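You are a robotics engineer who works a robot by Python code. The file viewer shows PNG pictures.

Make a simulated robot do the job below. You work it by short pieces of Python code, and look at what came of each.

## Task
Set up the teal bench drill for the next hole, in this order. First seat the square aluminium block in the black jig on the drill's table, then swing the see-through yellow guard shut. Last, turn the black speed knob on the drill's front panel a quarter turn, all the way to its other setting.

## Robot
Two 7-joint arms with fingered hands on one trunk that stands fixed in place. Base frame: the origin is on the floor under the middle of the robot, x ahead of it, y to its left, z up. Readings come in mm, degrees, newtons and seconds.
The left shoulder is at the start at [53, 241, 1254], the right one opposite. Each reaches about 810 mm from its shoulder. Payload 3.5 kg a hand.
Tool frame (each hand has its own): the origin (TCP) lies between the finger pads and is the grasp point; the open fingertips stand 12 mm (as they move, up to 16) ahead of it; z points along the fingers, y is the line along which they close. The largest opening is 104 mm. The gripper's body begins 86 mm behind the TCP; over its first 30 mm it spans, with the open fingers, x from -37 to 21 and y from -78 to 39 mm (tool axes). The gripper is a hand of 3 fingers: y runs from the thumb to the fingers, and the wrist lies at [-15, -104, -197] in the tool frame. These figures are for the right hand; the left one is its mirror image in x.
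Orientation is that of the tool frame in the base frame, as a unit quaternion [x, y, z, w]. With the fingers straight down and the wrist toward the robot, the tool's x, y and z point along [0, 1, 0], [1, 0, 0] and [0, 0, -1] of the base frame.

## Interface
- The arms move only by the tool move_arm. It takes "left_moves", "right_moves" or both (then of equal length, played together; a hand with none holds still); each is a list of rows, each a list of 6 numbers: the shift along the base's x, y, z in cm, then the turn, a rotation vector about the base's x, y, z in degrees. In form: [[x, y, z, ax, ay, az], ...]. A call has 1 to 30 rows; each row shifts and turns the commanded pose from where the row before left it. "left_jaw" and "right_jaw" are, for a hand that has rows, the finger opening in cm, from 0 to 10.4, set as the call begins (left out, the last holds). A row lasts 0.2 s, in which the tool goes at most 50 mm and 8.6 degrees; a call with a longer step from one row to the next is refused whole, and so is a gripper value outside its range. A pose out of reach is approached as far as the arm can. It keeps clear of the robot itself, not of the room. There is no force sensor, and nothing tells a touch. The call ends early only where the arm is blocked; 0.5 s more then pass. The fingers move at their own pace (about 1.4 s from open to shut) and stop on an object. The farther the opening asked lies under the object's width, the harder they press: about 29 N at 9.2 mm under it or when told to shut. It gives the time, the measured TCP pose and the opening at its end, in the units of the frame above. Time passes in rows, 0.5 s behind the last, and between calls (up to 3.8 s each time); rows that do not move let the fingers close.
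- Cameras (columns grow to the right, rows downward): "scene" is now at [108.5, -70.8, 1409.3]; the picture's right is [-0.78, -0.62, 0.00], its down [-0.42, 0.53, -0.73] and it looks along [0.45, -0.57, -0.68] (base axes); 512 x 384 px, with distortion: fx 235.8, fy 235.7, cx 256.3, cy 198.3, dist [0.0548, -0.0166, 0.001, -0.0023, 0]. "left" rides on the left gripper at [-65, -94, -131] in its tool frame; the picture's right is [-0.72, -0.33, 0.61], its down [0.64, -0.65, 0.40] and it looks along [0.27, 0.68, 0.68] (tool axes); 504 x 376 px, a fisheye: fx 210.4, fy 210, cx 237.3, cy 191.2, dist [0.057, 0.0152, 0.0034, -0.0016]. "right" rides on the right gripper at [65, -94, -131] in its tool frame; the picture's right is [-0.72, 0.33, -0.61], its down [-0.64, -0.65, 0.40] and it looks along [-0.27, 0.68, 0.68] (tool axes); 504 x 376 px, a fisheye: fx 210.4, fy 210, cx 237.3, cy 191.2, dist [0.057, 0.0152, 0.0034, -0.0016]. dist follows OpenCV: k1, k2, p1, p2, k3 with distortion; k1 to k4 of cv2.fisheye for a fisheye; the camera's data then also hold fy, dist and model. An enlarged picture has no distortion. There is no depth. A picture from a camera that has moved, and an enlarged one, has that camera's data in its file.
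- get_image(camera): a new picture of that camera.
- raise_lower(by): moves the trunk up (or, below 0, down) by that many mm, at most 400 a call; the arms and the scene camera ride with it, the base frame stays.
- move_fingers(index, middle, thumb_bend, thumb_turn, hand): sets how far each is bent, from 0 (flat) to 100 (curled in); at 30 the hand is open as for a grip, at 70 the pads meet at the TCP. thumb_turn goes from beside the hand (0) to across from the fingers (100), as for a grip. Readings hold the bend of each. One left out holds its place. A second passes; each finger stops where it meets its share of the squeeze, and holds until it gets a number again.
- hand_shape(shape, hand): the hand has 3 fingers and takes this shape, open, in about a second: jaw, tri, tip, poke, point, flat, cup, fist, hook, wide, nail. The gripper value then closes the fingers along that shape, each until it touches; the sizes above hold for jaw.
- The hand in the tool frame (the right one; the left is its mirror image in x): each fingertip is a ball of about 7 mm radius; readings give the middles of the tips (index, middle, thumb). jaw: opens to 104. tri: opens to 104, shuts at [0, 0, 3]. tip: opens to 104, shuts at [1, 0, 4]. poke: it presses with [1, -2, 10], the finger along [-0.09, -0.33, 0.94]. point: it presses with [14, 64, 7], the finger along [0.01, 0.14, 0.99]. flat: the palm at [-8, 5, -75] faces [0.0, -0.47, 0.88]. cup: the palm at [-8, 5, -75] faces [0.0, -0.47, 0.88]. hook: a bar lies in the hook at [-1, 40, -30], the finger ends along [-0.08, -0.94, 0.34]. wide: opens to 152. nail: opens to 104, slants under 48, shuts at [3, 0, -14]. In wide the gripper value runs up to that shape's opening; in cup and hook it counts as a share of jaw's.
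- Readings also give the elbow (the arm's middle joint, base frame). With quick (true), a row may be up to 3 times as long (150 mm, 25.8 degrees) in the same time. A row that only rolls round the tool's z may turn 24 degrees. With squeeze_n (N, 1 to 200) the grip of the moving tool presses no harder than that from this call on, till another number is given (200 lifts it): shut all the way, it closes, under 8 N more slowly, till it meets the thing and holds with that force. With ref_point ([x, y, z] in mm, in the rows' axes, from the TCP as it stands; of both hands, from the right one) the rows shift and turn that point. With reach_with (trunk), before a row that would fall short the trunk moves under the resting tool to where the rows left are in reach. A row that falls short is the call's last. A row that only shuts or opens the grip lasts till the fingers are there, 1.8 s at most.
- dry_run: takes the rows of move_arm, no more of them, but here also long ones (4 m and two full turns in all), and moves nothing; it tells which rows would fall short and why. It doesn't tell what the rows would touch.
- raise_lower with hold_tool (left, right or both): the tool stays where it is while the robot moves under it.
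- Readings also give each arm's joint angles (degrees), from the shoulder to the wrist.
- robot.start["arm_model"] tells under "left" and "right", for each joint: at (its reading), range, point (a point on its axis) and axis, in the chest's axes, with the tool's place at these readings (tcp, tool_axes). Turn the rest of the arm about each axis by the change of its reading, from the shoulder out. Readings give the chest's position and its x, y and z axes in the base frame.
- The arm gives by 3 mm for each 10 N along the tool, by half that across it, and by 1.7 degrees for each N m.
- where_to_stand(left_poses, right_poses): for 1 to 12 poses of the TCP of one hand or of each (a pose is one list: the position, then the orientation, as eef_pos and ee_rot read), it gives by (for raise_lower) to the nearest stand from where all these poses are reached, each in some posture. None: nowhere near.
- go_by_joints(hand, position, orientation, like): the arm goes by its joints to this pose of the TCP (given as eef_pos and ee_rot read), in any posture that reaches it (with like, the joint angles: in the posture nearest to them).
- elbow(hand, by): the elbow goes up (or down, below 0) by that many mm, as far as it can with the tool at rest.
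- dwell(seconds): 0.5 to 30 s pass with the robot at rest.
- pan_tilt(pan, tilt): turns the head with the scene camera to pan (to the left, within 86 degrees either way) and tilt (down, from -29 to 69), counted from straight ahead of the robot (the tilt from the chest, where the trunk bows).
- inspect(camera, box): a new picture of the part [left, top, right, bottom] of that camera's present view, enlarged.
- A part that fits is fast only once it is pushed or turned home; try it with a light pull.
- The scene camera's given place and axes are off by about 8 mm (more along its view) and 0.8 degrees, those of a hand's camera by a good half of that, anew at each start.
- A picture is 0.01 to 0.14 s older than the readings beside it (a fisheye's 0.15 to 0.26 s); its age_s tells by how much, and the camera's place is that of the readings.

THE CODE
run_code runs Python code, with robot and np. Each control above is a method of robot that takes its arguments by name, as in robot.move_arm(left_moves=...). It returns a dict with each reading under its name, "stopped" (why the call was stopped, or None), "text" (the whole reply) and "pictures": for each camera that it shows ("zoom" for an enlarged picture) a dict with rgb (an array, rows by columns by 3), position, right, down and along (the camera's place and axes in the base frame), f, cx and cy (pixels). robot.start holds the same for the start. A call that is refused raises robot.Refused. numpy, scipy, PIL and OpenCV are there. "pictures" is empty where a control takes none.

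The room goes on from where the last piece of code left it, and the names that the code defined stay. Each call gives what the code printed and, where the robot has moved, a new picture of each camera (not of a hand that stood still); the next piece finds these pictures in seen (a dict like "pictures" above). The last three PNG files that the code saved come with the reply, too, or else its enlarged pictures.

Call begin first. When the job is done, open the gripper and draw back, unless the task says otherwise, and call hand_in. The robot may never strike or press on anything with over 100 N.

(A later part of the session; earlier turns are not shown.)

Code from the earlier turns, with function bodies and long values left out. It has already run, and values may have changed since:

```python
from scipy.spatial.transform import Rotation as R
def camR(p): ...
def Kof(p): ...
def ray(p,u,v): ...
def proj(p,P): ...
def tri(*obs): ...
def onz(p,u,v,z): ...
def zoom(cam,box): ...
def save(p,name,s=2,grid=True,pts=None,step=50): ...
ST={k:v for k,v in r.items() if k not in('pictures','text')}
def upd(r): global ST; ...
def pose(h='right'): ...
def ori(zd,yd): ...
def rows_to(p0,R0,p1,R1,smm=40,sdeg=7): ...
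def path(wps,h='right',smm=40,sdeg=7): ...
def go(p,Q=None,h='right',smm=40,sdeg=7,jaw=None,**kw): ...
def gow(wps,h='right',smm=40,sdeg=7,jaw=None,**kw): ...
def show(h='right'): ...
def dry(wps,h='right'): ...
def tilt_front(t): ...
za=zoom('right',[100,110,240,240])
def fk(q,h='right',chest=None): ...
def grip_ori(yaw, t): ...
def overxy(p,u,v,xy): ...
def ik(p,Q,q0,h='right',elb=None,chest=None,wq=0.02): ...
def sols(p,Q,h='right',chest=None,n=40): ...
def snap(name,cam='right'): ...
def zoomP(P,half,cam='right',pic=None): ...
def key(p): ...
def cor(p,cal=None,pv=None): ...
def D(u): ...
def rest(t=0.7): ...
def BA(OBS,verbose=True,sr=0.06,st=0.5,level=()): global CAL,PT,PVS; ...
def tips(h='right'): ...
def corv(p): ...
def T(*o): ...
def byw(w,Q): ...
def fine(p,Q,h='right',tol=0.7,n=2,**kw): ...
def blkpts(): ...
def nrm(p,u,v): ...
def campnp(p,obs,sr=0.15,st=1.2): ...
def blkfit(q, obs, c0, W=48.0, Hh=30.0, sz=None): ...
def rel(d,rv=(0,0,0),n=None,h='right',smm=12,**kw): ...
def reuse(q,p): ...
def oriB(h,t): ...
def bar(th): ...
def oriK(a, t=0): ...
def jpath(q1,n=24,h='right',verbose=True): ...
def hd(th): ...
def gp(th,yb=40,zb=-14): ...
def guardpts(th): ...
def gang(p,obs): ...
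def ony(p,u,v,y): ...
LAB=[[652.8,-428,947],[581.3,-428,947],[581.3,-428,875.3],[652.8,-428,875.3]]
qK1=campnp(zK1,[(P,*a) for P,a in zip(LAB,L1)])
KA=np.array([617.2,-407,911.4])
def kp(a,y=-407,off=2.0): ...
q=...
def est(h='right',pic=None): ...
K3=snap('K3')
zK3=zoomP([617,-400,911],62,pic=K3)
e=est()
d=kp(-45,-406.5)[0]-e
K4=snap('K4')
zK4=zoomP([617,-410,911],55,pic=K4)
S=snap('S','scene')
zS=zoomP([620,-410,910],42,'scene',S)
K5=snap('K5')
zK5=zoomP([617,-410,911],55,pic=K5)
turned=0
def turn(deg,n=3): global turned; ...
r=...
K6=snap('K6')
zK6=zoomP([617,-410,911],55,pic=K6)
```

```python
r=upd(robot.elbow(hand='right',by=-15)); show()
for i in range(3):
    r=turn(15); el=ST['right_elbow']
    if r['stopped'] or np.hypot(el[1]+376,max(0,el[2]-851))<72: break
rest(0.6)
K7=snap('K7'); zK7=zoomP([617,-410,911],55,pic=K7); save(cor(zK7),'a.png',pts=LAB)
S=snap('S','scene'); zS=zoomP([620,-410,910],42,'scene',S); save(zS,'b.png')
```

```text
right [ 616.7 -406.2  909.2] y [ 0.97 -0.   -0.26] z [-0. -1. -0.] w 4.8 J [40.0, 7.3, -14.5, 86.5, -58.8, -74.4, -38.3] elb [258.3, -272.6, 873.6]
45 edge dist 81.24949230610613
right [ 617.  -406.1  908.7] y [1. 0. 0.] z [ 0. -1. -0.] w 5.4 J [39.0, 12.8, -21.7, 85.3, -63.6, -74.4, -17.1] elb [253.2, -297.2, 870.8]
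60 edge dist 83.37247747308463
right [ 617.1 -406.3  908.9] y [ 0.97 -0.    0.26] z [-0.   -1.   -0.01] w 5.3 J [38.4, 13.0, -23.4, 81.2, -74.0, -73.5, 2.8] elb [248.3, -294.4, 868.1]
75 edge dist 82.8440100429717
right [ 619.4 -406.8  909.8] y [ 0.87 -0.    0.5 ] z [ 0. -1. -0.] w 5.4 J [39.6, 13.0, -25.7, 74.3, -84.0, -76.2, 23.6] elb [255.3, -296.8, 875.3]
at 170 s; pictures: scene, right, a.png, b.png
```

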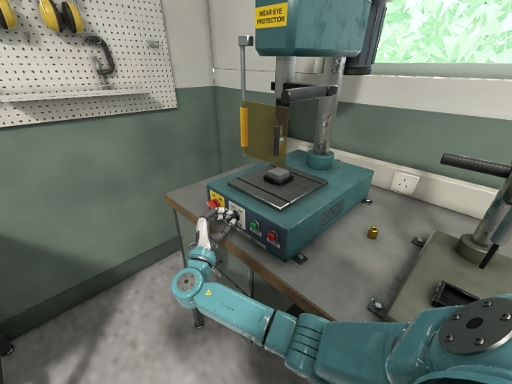

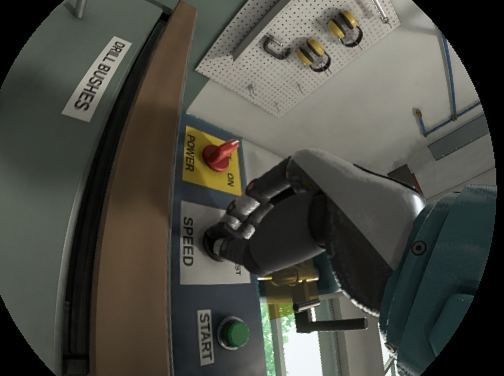

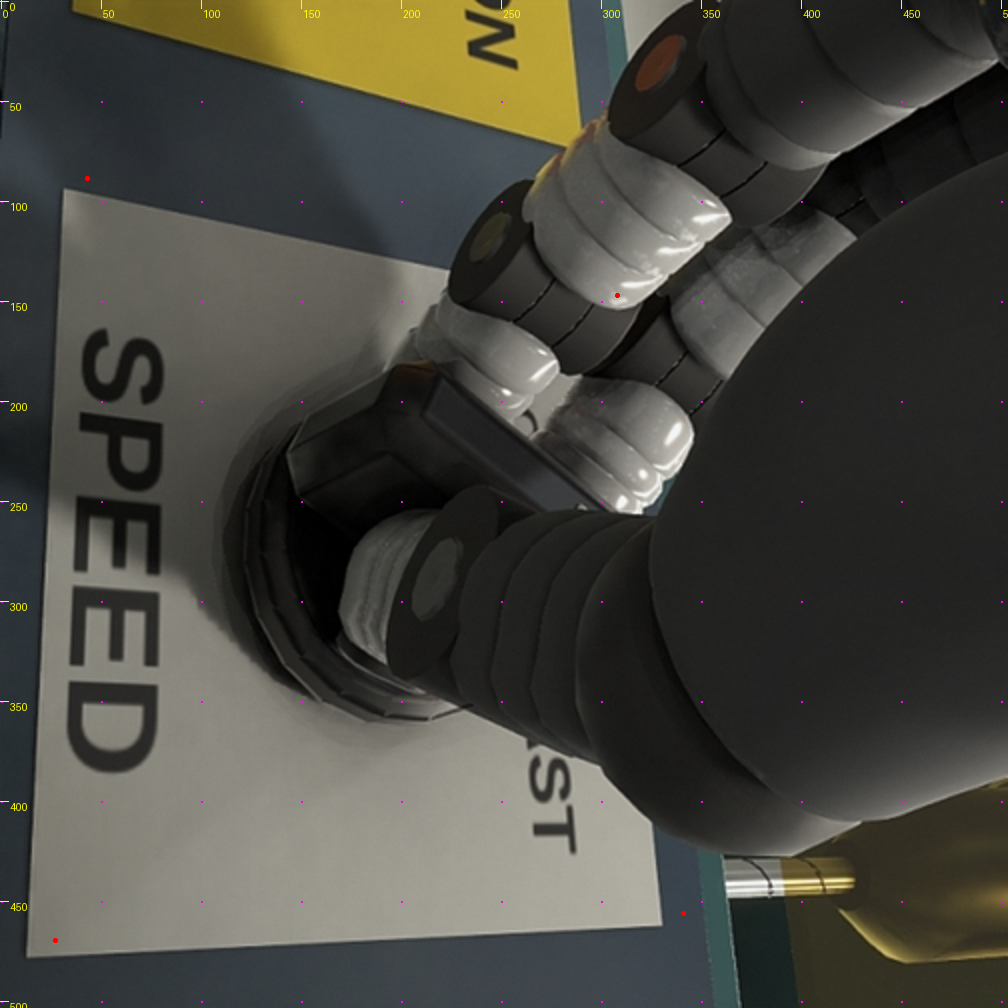

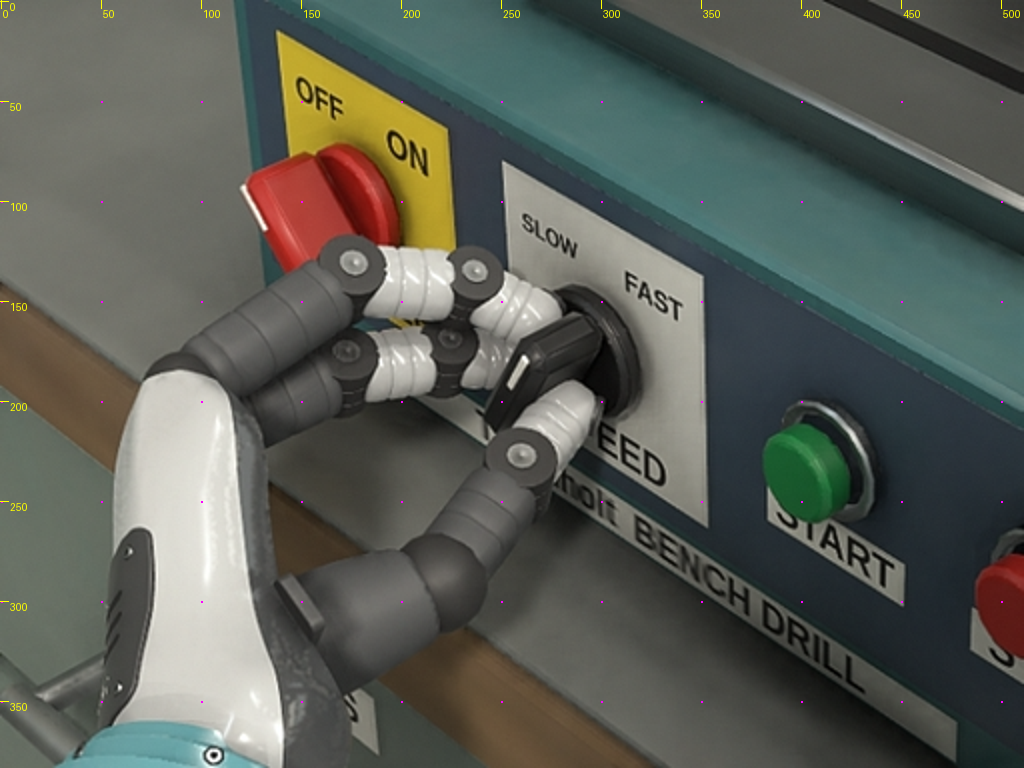

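```python
r=turn(12); r=turn(6); rest(0.6)
K8=snap('K8'); zK8=zoomP([617,-410,911],55,pic=K8); save(cor(zK8),'a.png',pts=LAB)
r=turn(-2,n=1)
r=upd(robot.move_arm(right_moves=[[0]*6],right_jaw=4.0)); rest(0.5); show()
r=rel([0,30,0],n=3); r=rel([15,30,10],n=2); rest(0.7); show()
K9=snap('K9'); zK9=zoomP([617,-415,911],55,pic=K9); save(cor(zK9),'b.png',pts=LAB)
S=snap('S','scene'); zS=zoomP([620,-410,910],42,'scene',S); save(zS,'c.png')
```

```text
87 edge dist 86.66469869560504
right [ 620.  -406.3  910.7] y [ 0.74 -0.    0.67] z [ 0.   -1.   -0.01] w 6.1 J [42.0, 12.1, -27.5, 66.6, -90.6, -80.8, 39.9] elb [266.4, -292.9, 875.6]
93 edge dist 92.99032207708503
right [ 620.1 -406.3  910.5] y [0.67 0.   0.74] z [ 0.01 -1.   -0.  ] w 6.3 J [43.5, 11.5, -28.4, 62.2, -93.5, -83.6, 47.6] elb [269.0, -288.4, 882.2]
91 edge dist 89.61389401203365
right [ 620.  -406.3  910.5] y [0.69 0.   0.72] z [ 0.01 -1.   -0.  ] w 6.3 J [43.0, 11.7, -28.1, 63.7, -92.7, -82.8, 45.6] elb [267.1, -291.7, 881.4]
right [ 618.1 -407.   910.2] y [0.69 0.   0.72] z [ 0.01 -1.   -0.  ] w 39.3 J [42.9, 11.7, -28.1, 63.6, -92.8, -82.9, 45.6] elb [265.5, -287.7, 882.5]
right [ 635.2 -345.8  921.2] y [ 0.69 -0.    0.72] z [ 0.   -1.   -0.01] w 39.3 J [47.9, 3.9, -30.5, 56.8, -95.2, -86.4, 43.8] elb [291.8, -246.8, 893.7]
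at 178 s; pictures: scene, right, a.png, b.png, c.png
```

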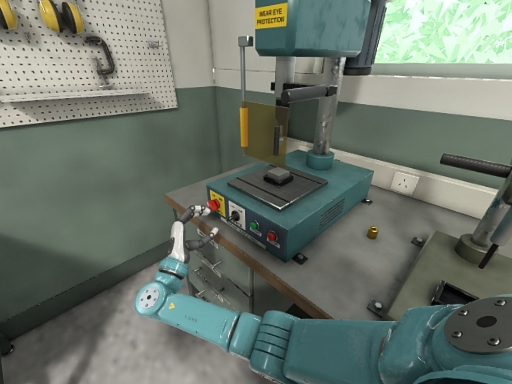

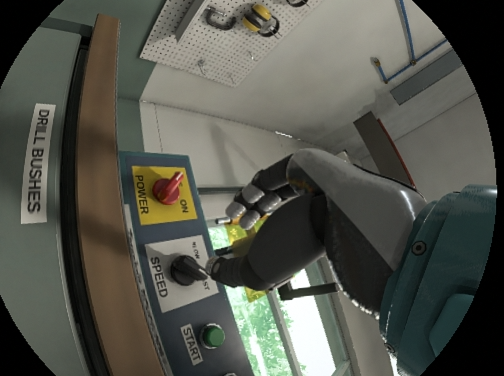

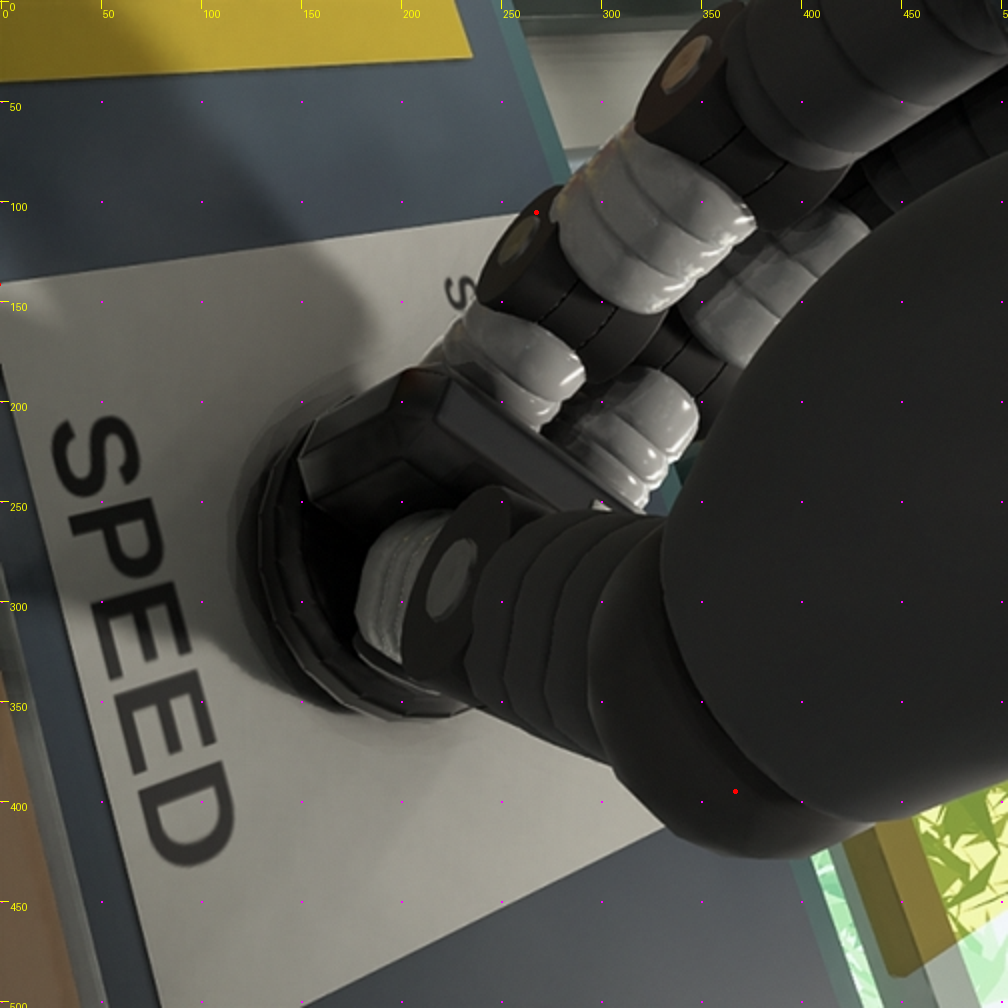

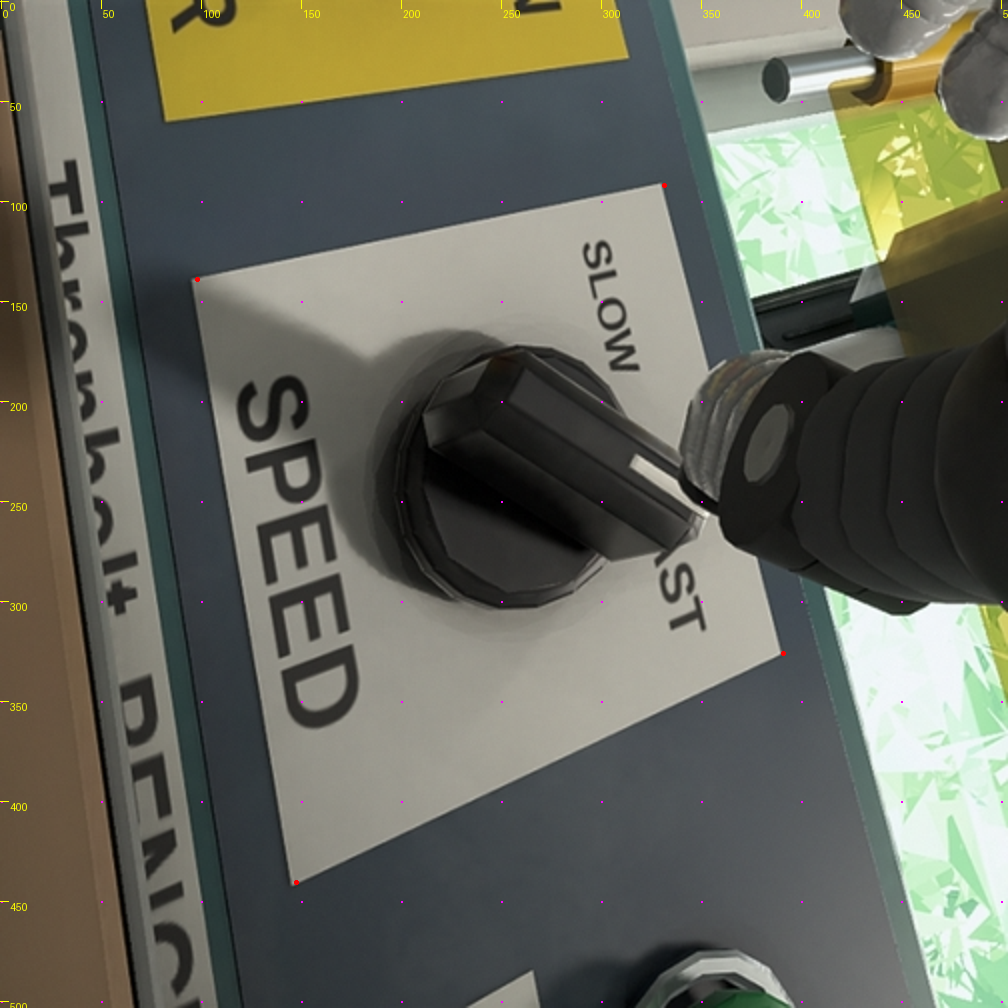

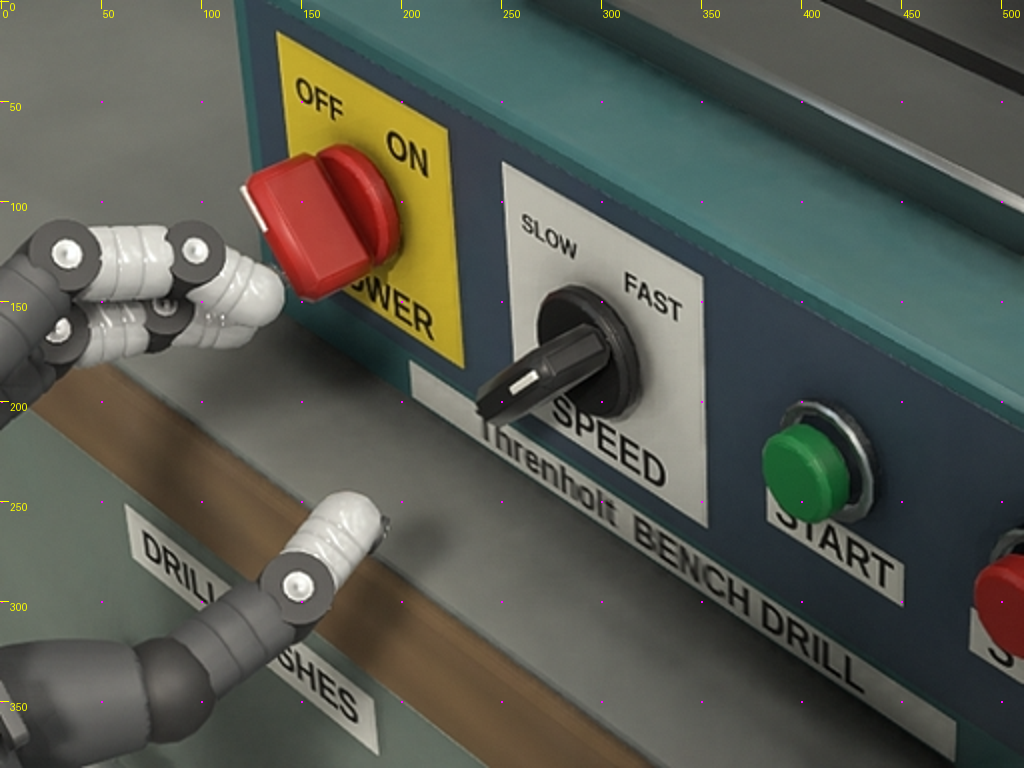

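```python
qK9=campnp(zK9,[(P,*a) for P,a in zip(LAB,[(661,184),(781,654),(292,885),(193,279)])])
a=ony(qK9,512,400,-398.2); b=ony(qK9,680,516,-398.2); d=b-a; print('blade edge angle',np.degrees(np.arctan2(d[2],d[0])))
a=ony(qK1,476,478,-398.2); b=ony(qK1,745,506,-398.2); d=b-a; print('before',np.degrees(np.arctan2(d[2],d[0])))
print('mark inner',ony(qK9,634,461,-397.4))
for i in range(4):
    r=rel([-8,28,12],n=1,right_jaw=10.0)
    if r['stopped']: break
rest(2); show()
S=snap('S','scene'); zS=zoomP([600,-500,1030],95,'scene',S); save(zS,'a.png',grid=False)
zS=zoomP([600,-589,1010],42,'scene',S); save(zS,'b.png',grid=False)
zS=zoom('scene',[340,110,512,340]); save(zS,'c.png',grid=False)
```

```text
pv [ 0.01 -0.05  0.    0.01  0.15  0.63] res [ 0.2  0.3  0.1 -0.1 -0.1 -0.2 -0.2  0.1]
blade edge angle 136.25129138435992
before 42.99978572819063
mark inner [ 614.31 -397.4   913.87]
right [ 601.9 -234.7  966.8] y [ 0.69 -0.    0.72] z [ 0.   -1.   -0.01] w 96.2 J [50.3, -2.4, -43.3, 64.9, -92.7, -98.4, 29.2] elb [297.4, -206.4, 899.7]
at 183 s; pictures: scene, right, a.png, b.png, c.png
```

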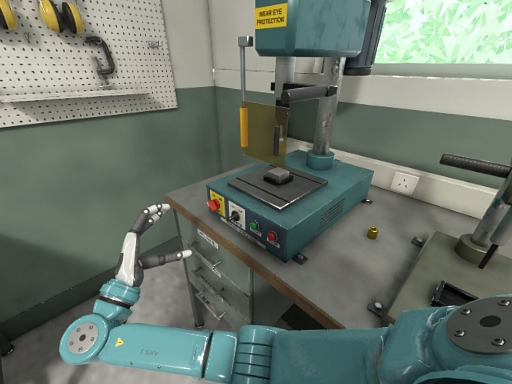

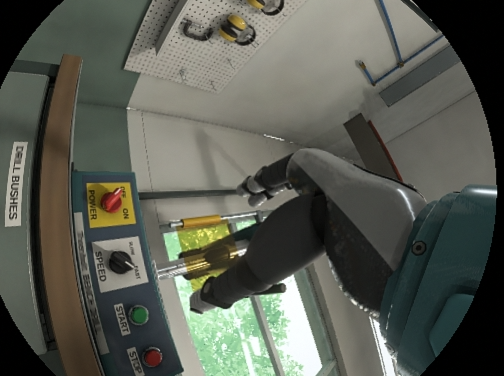

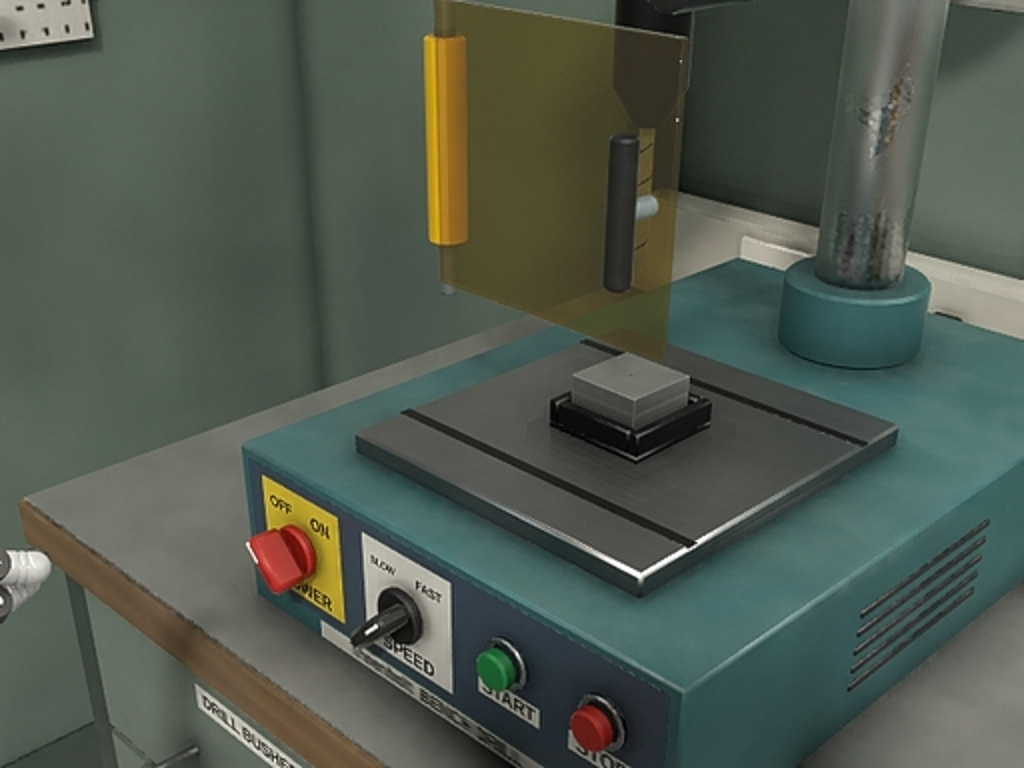

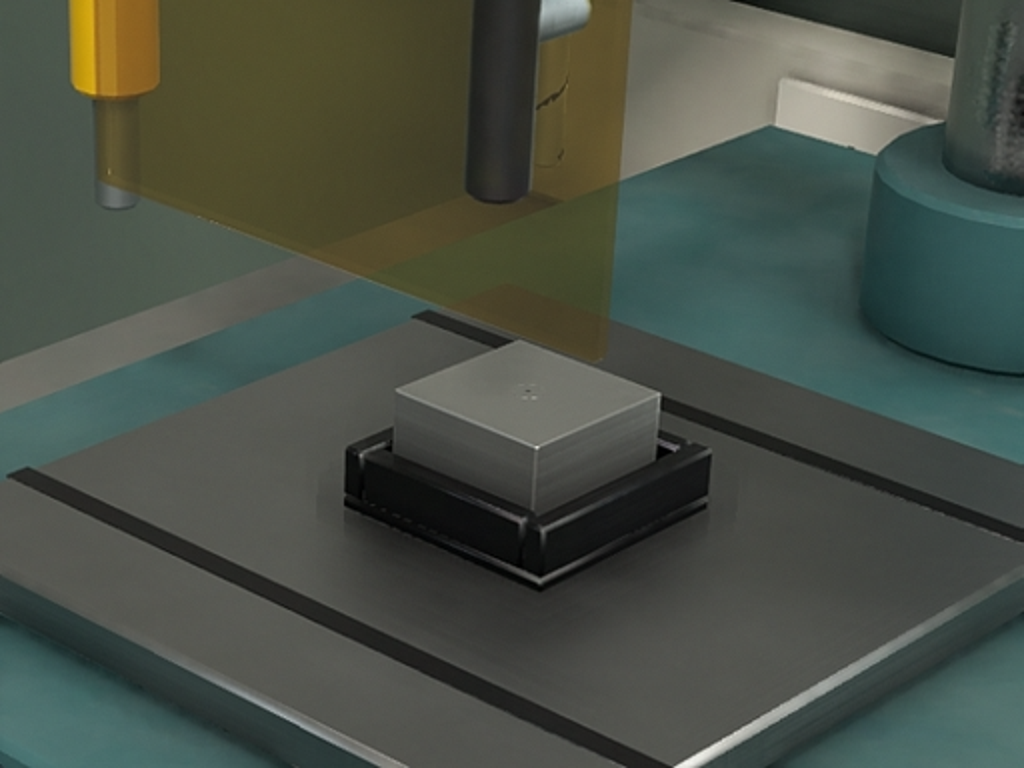

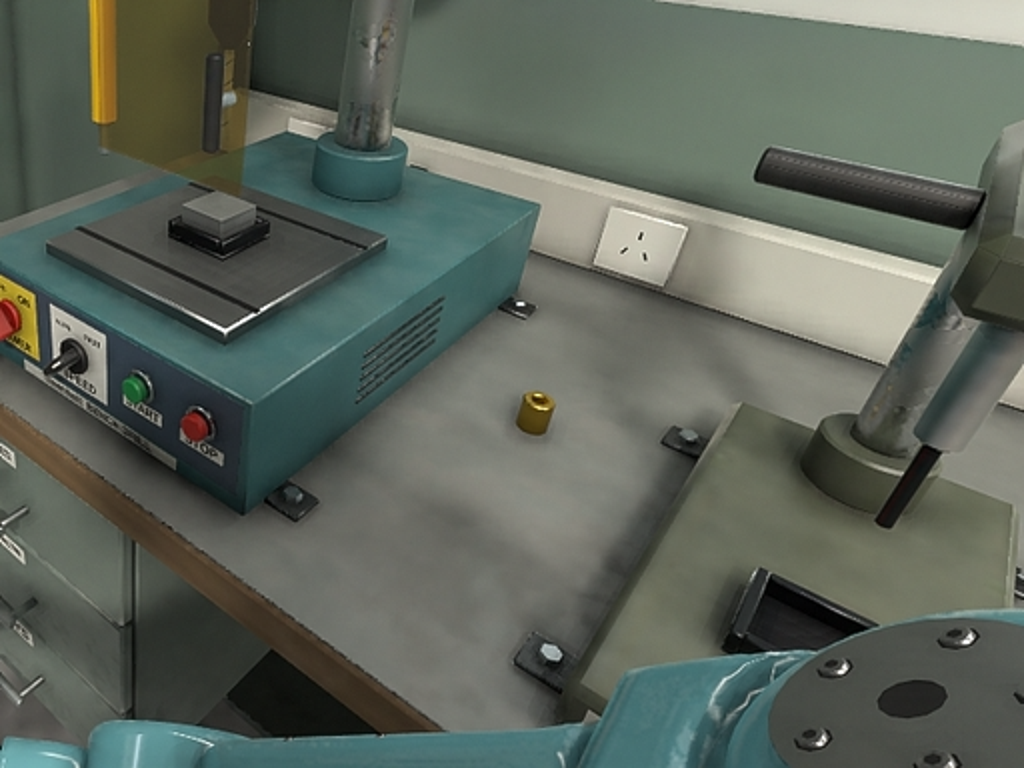

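Request:
hand_in()

```text
Handed in.
```

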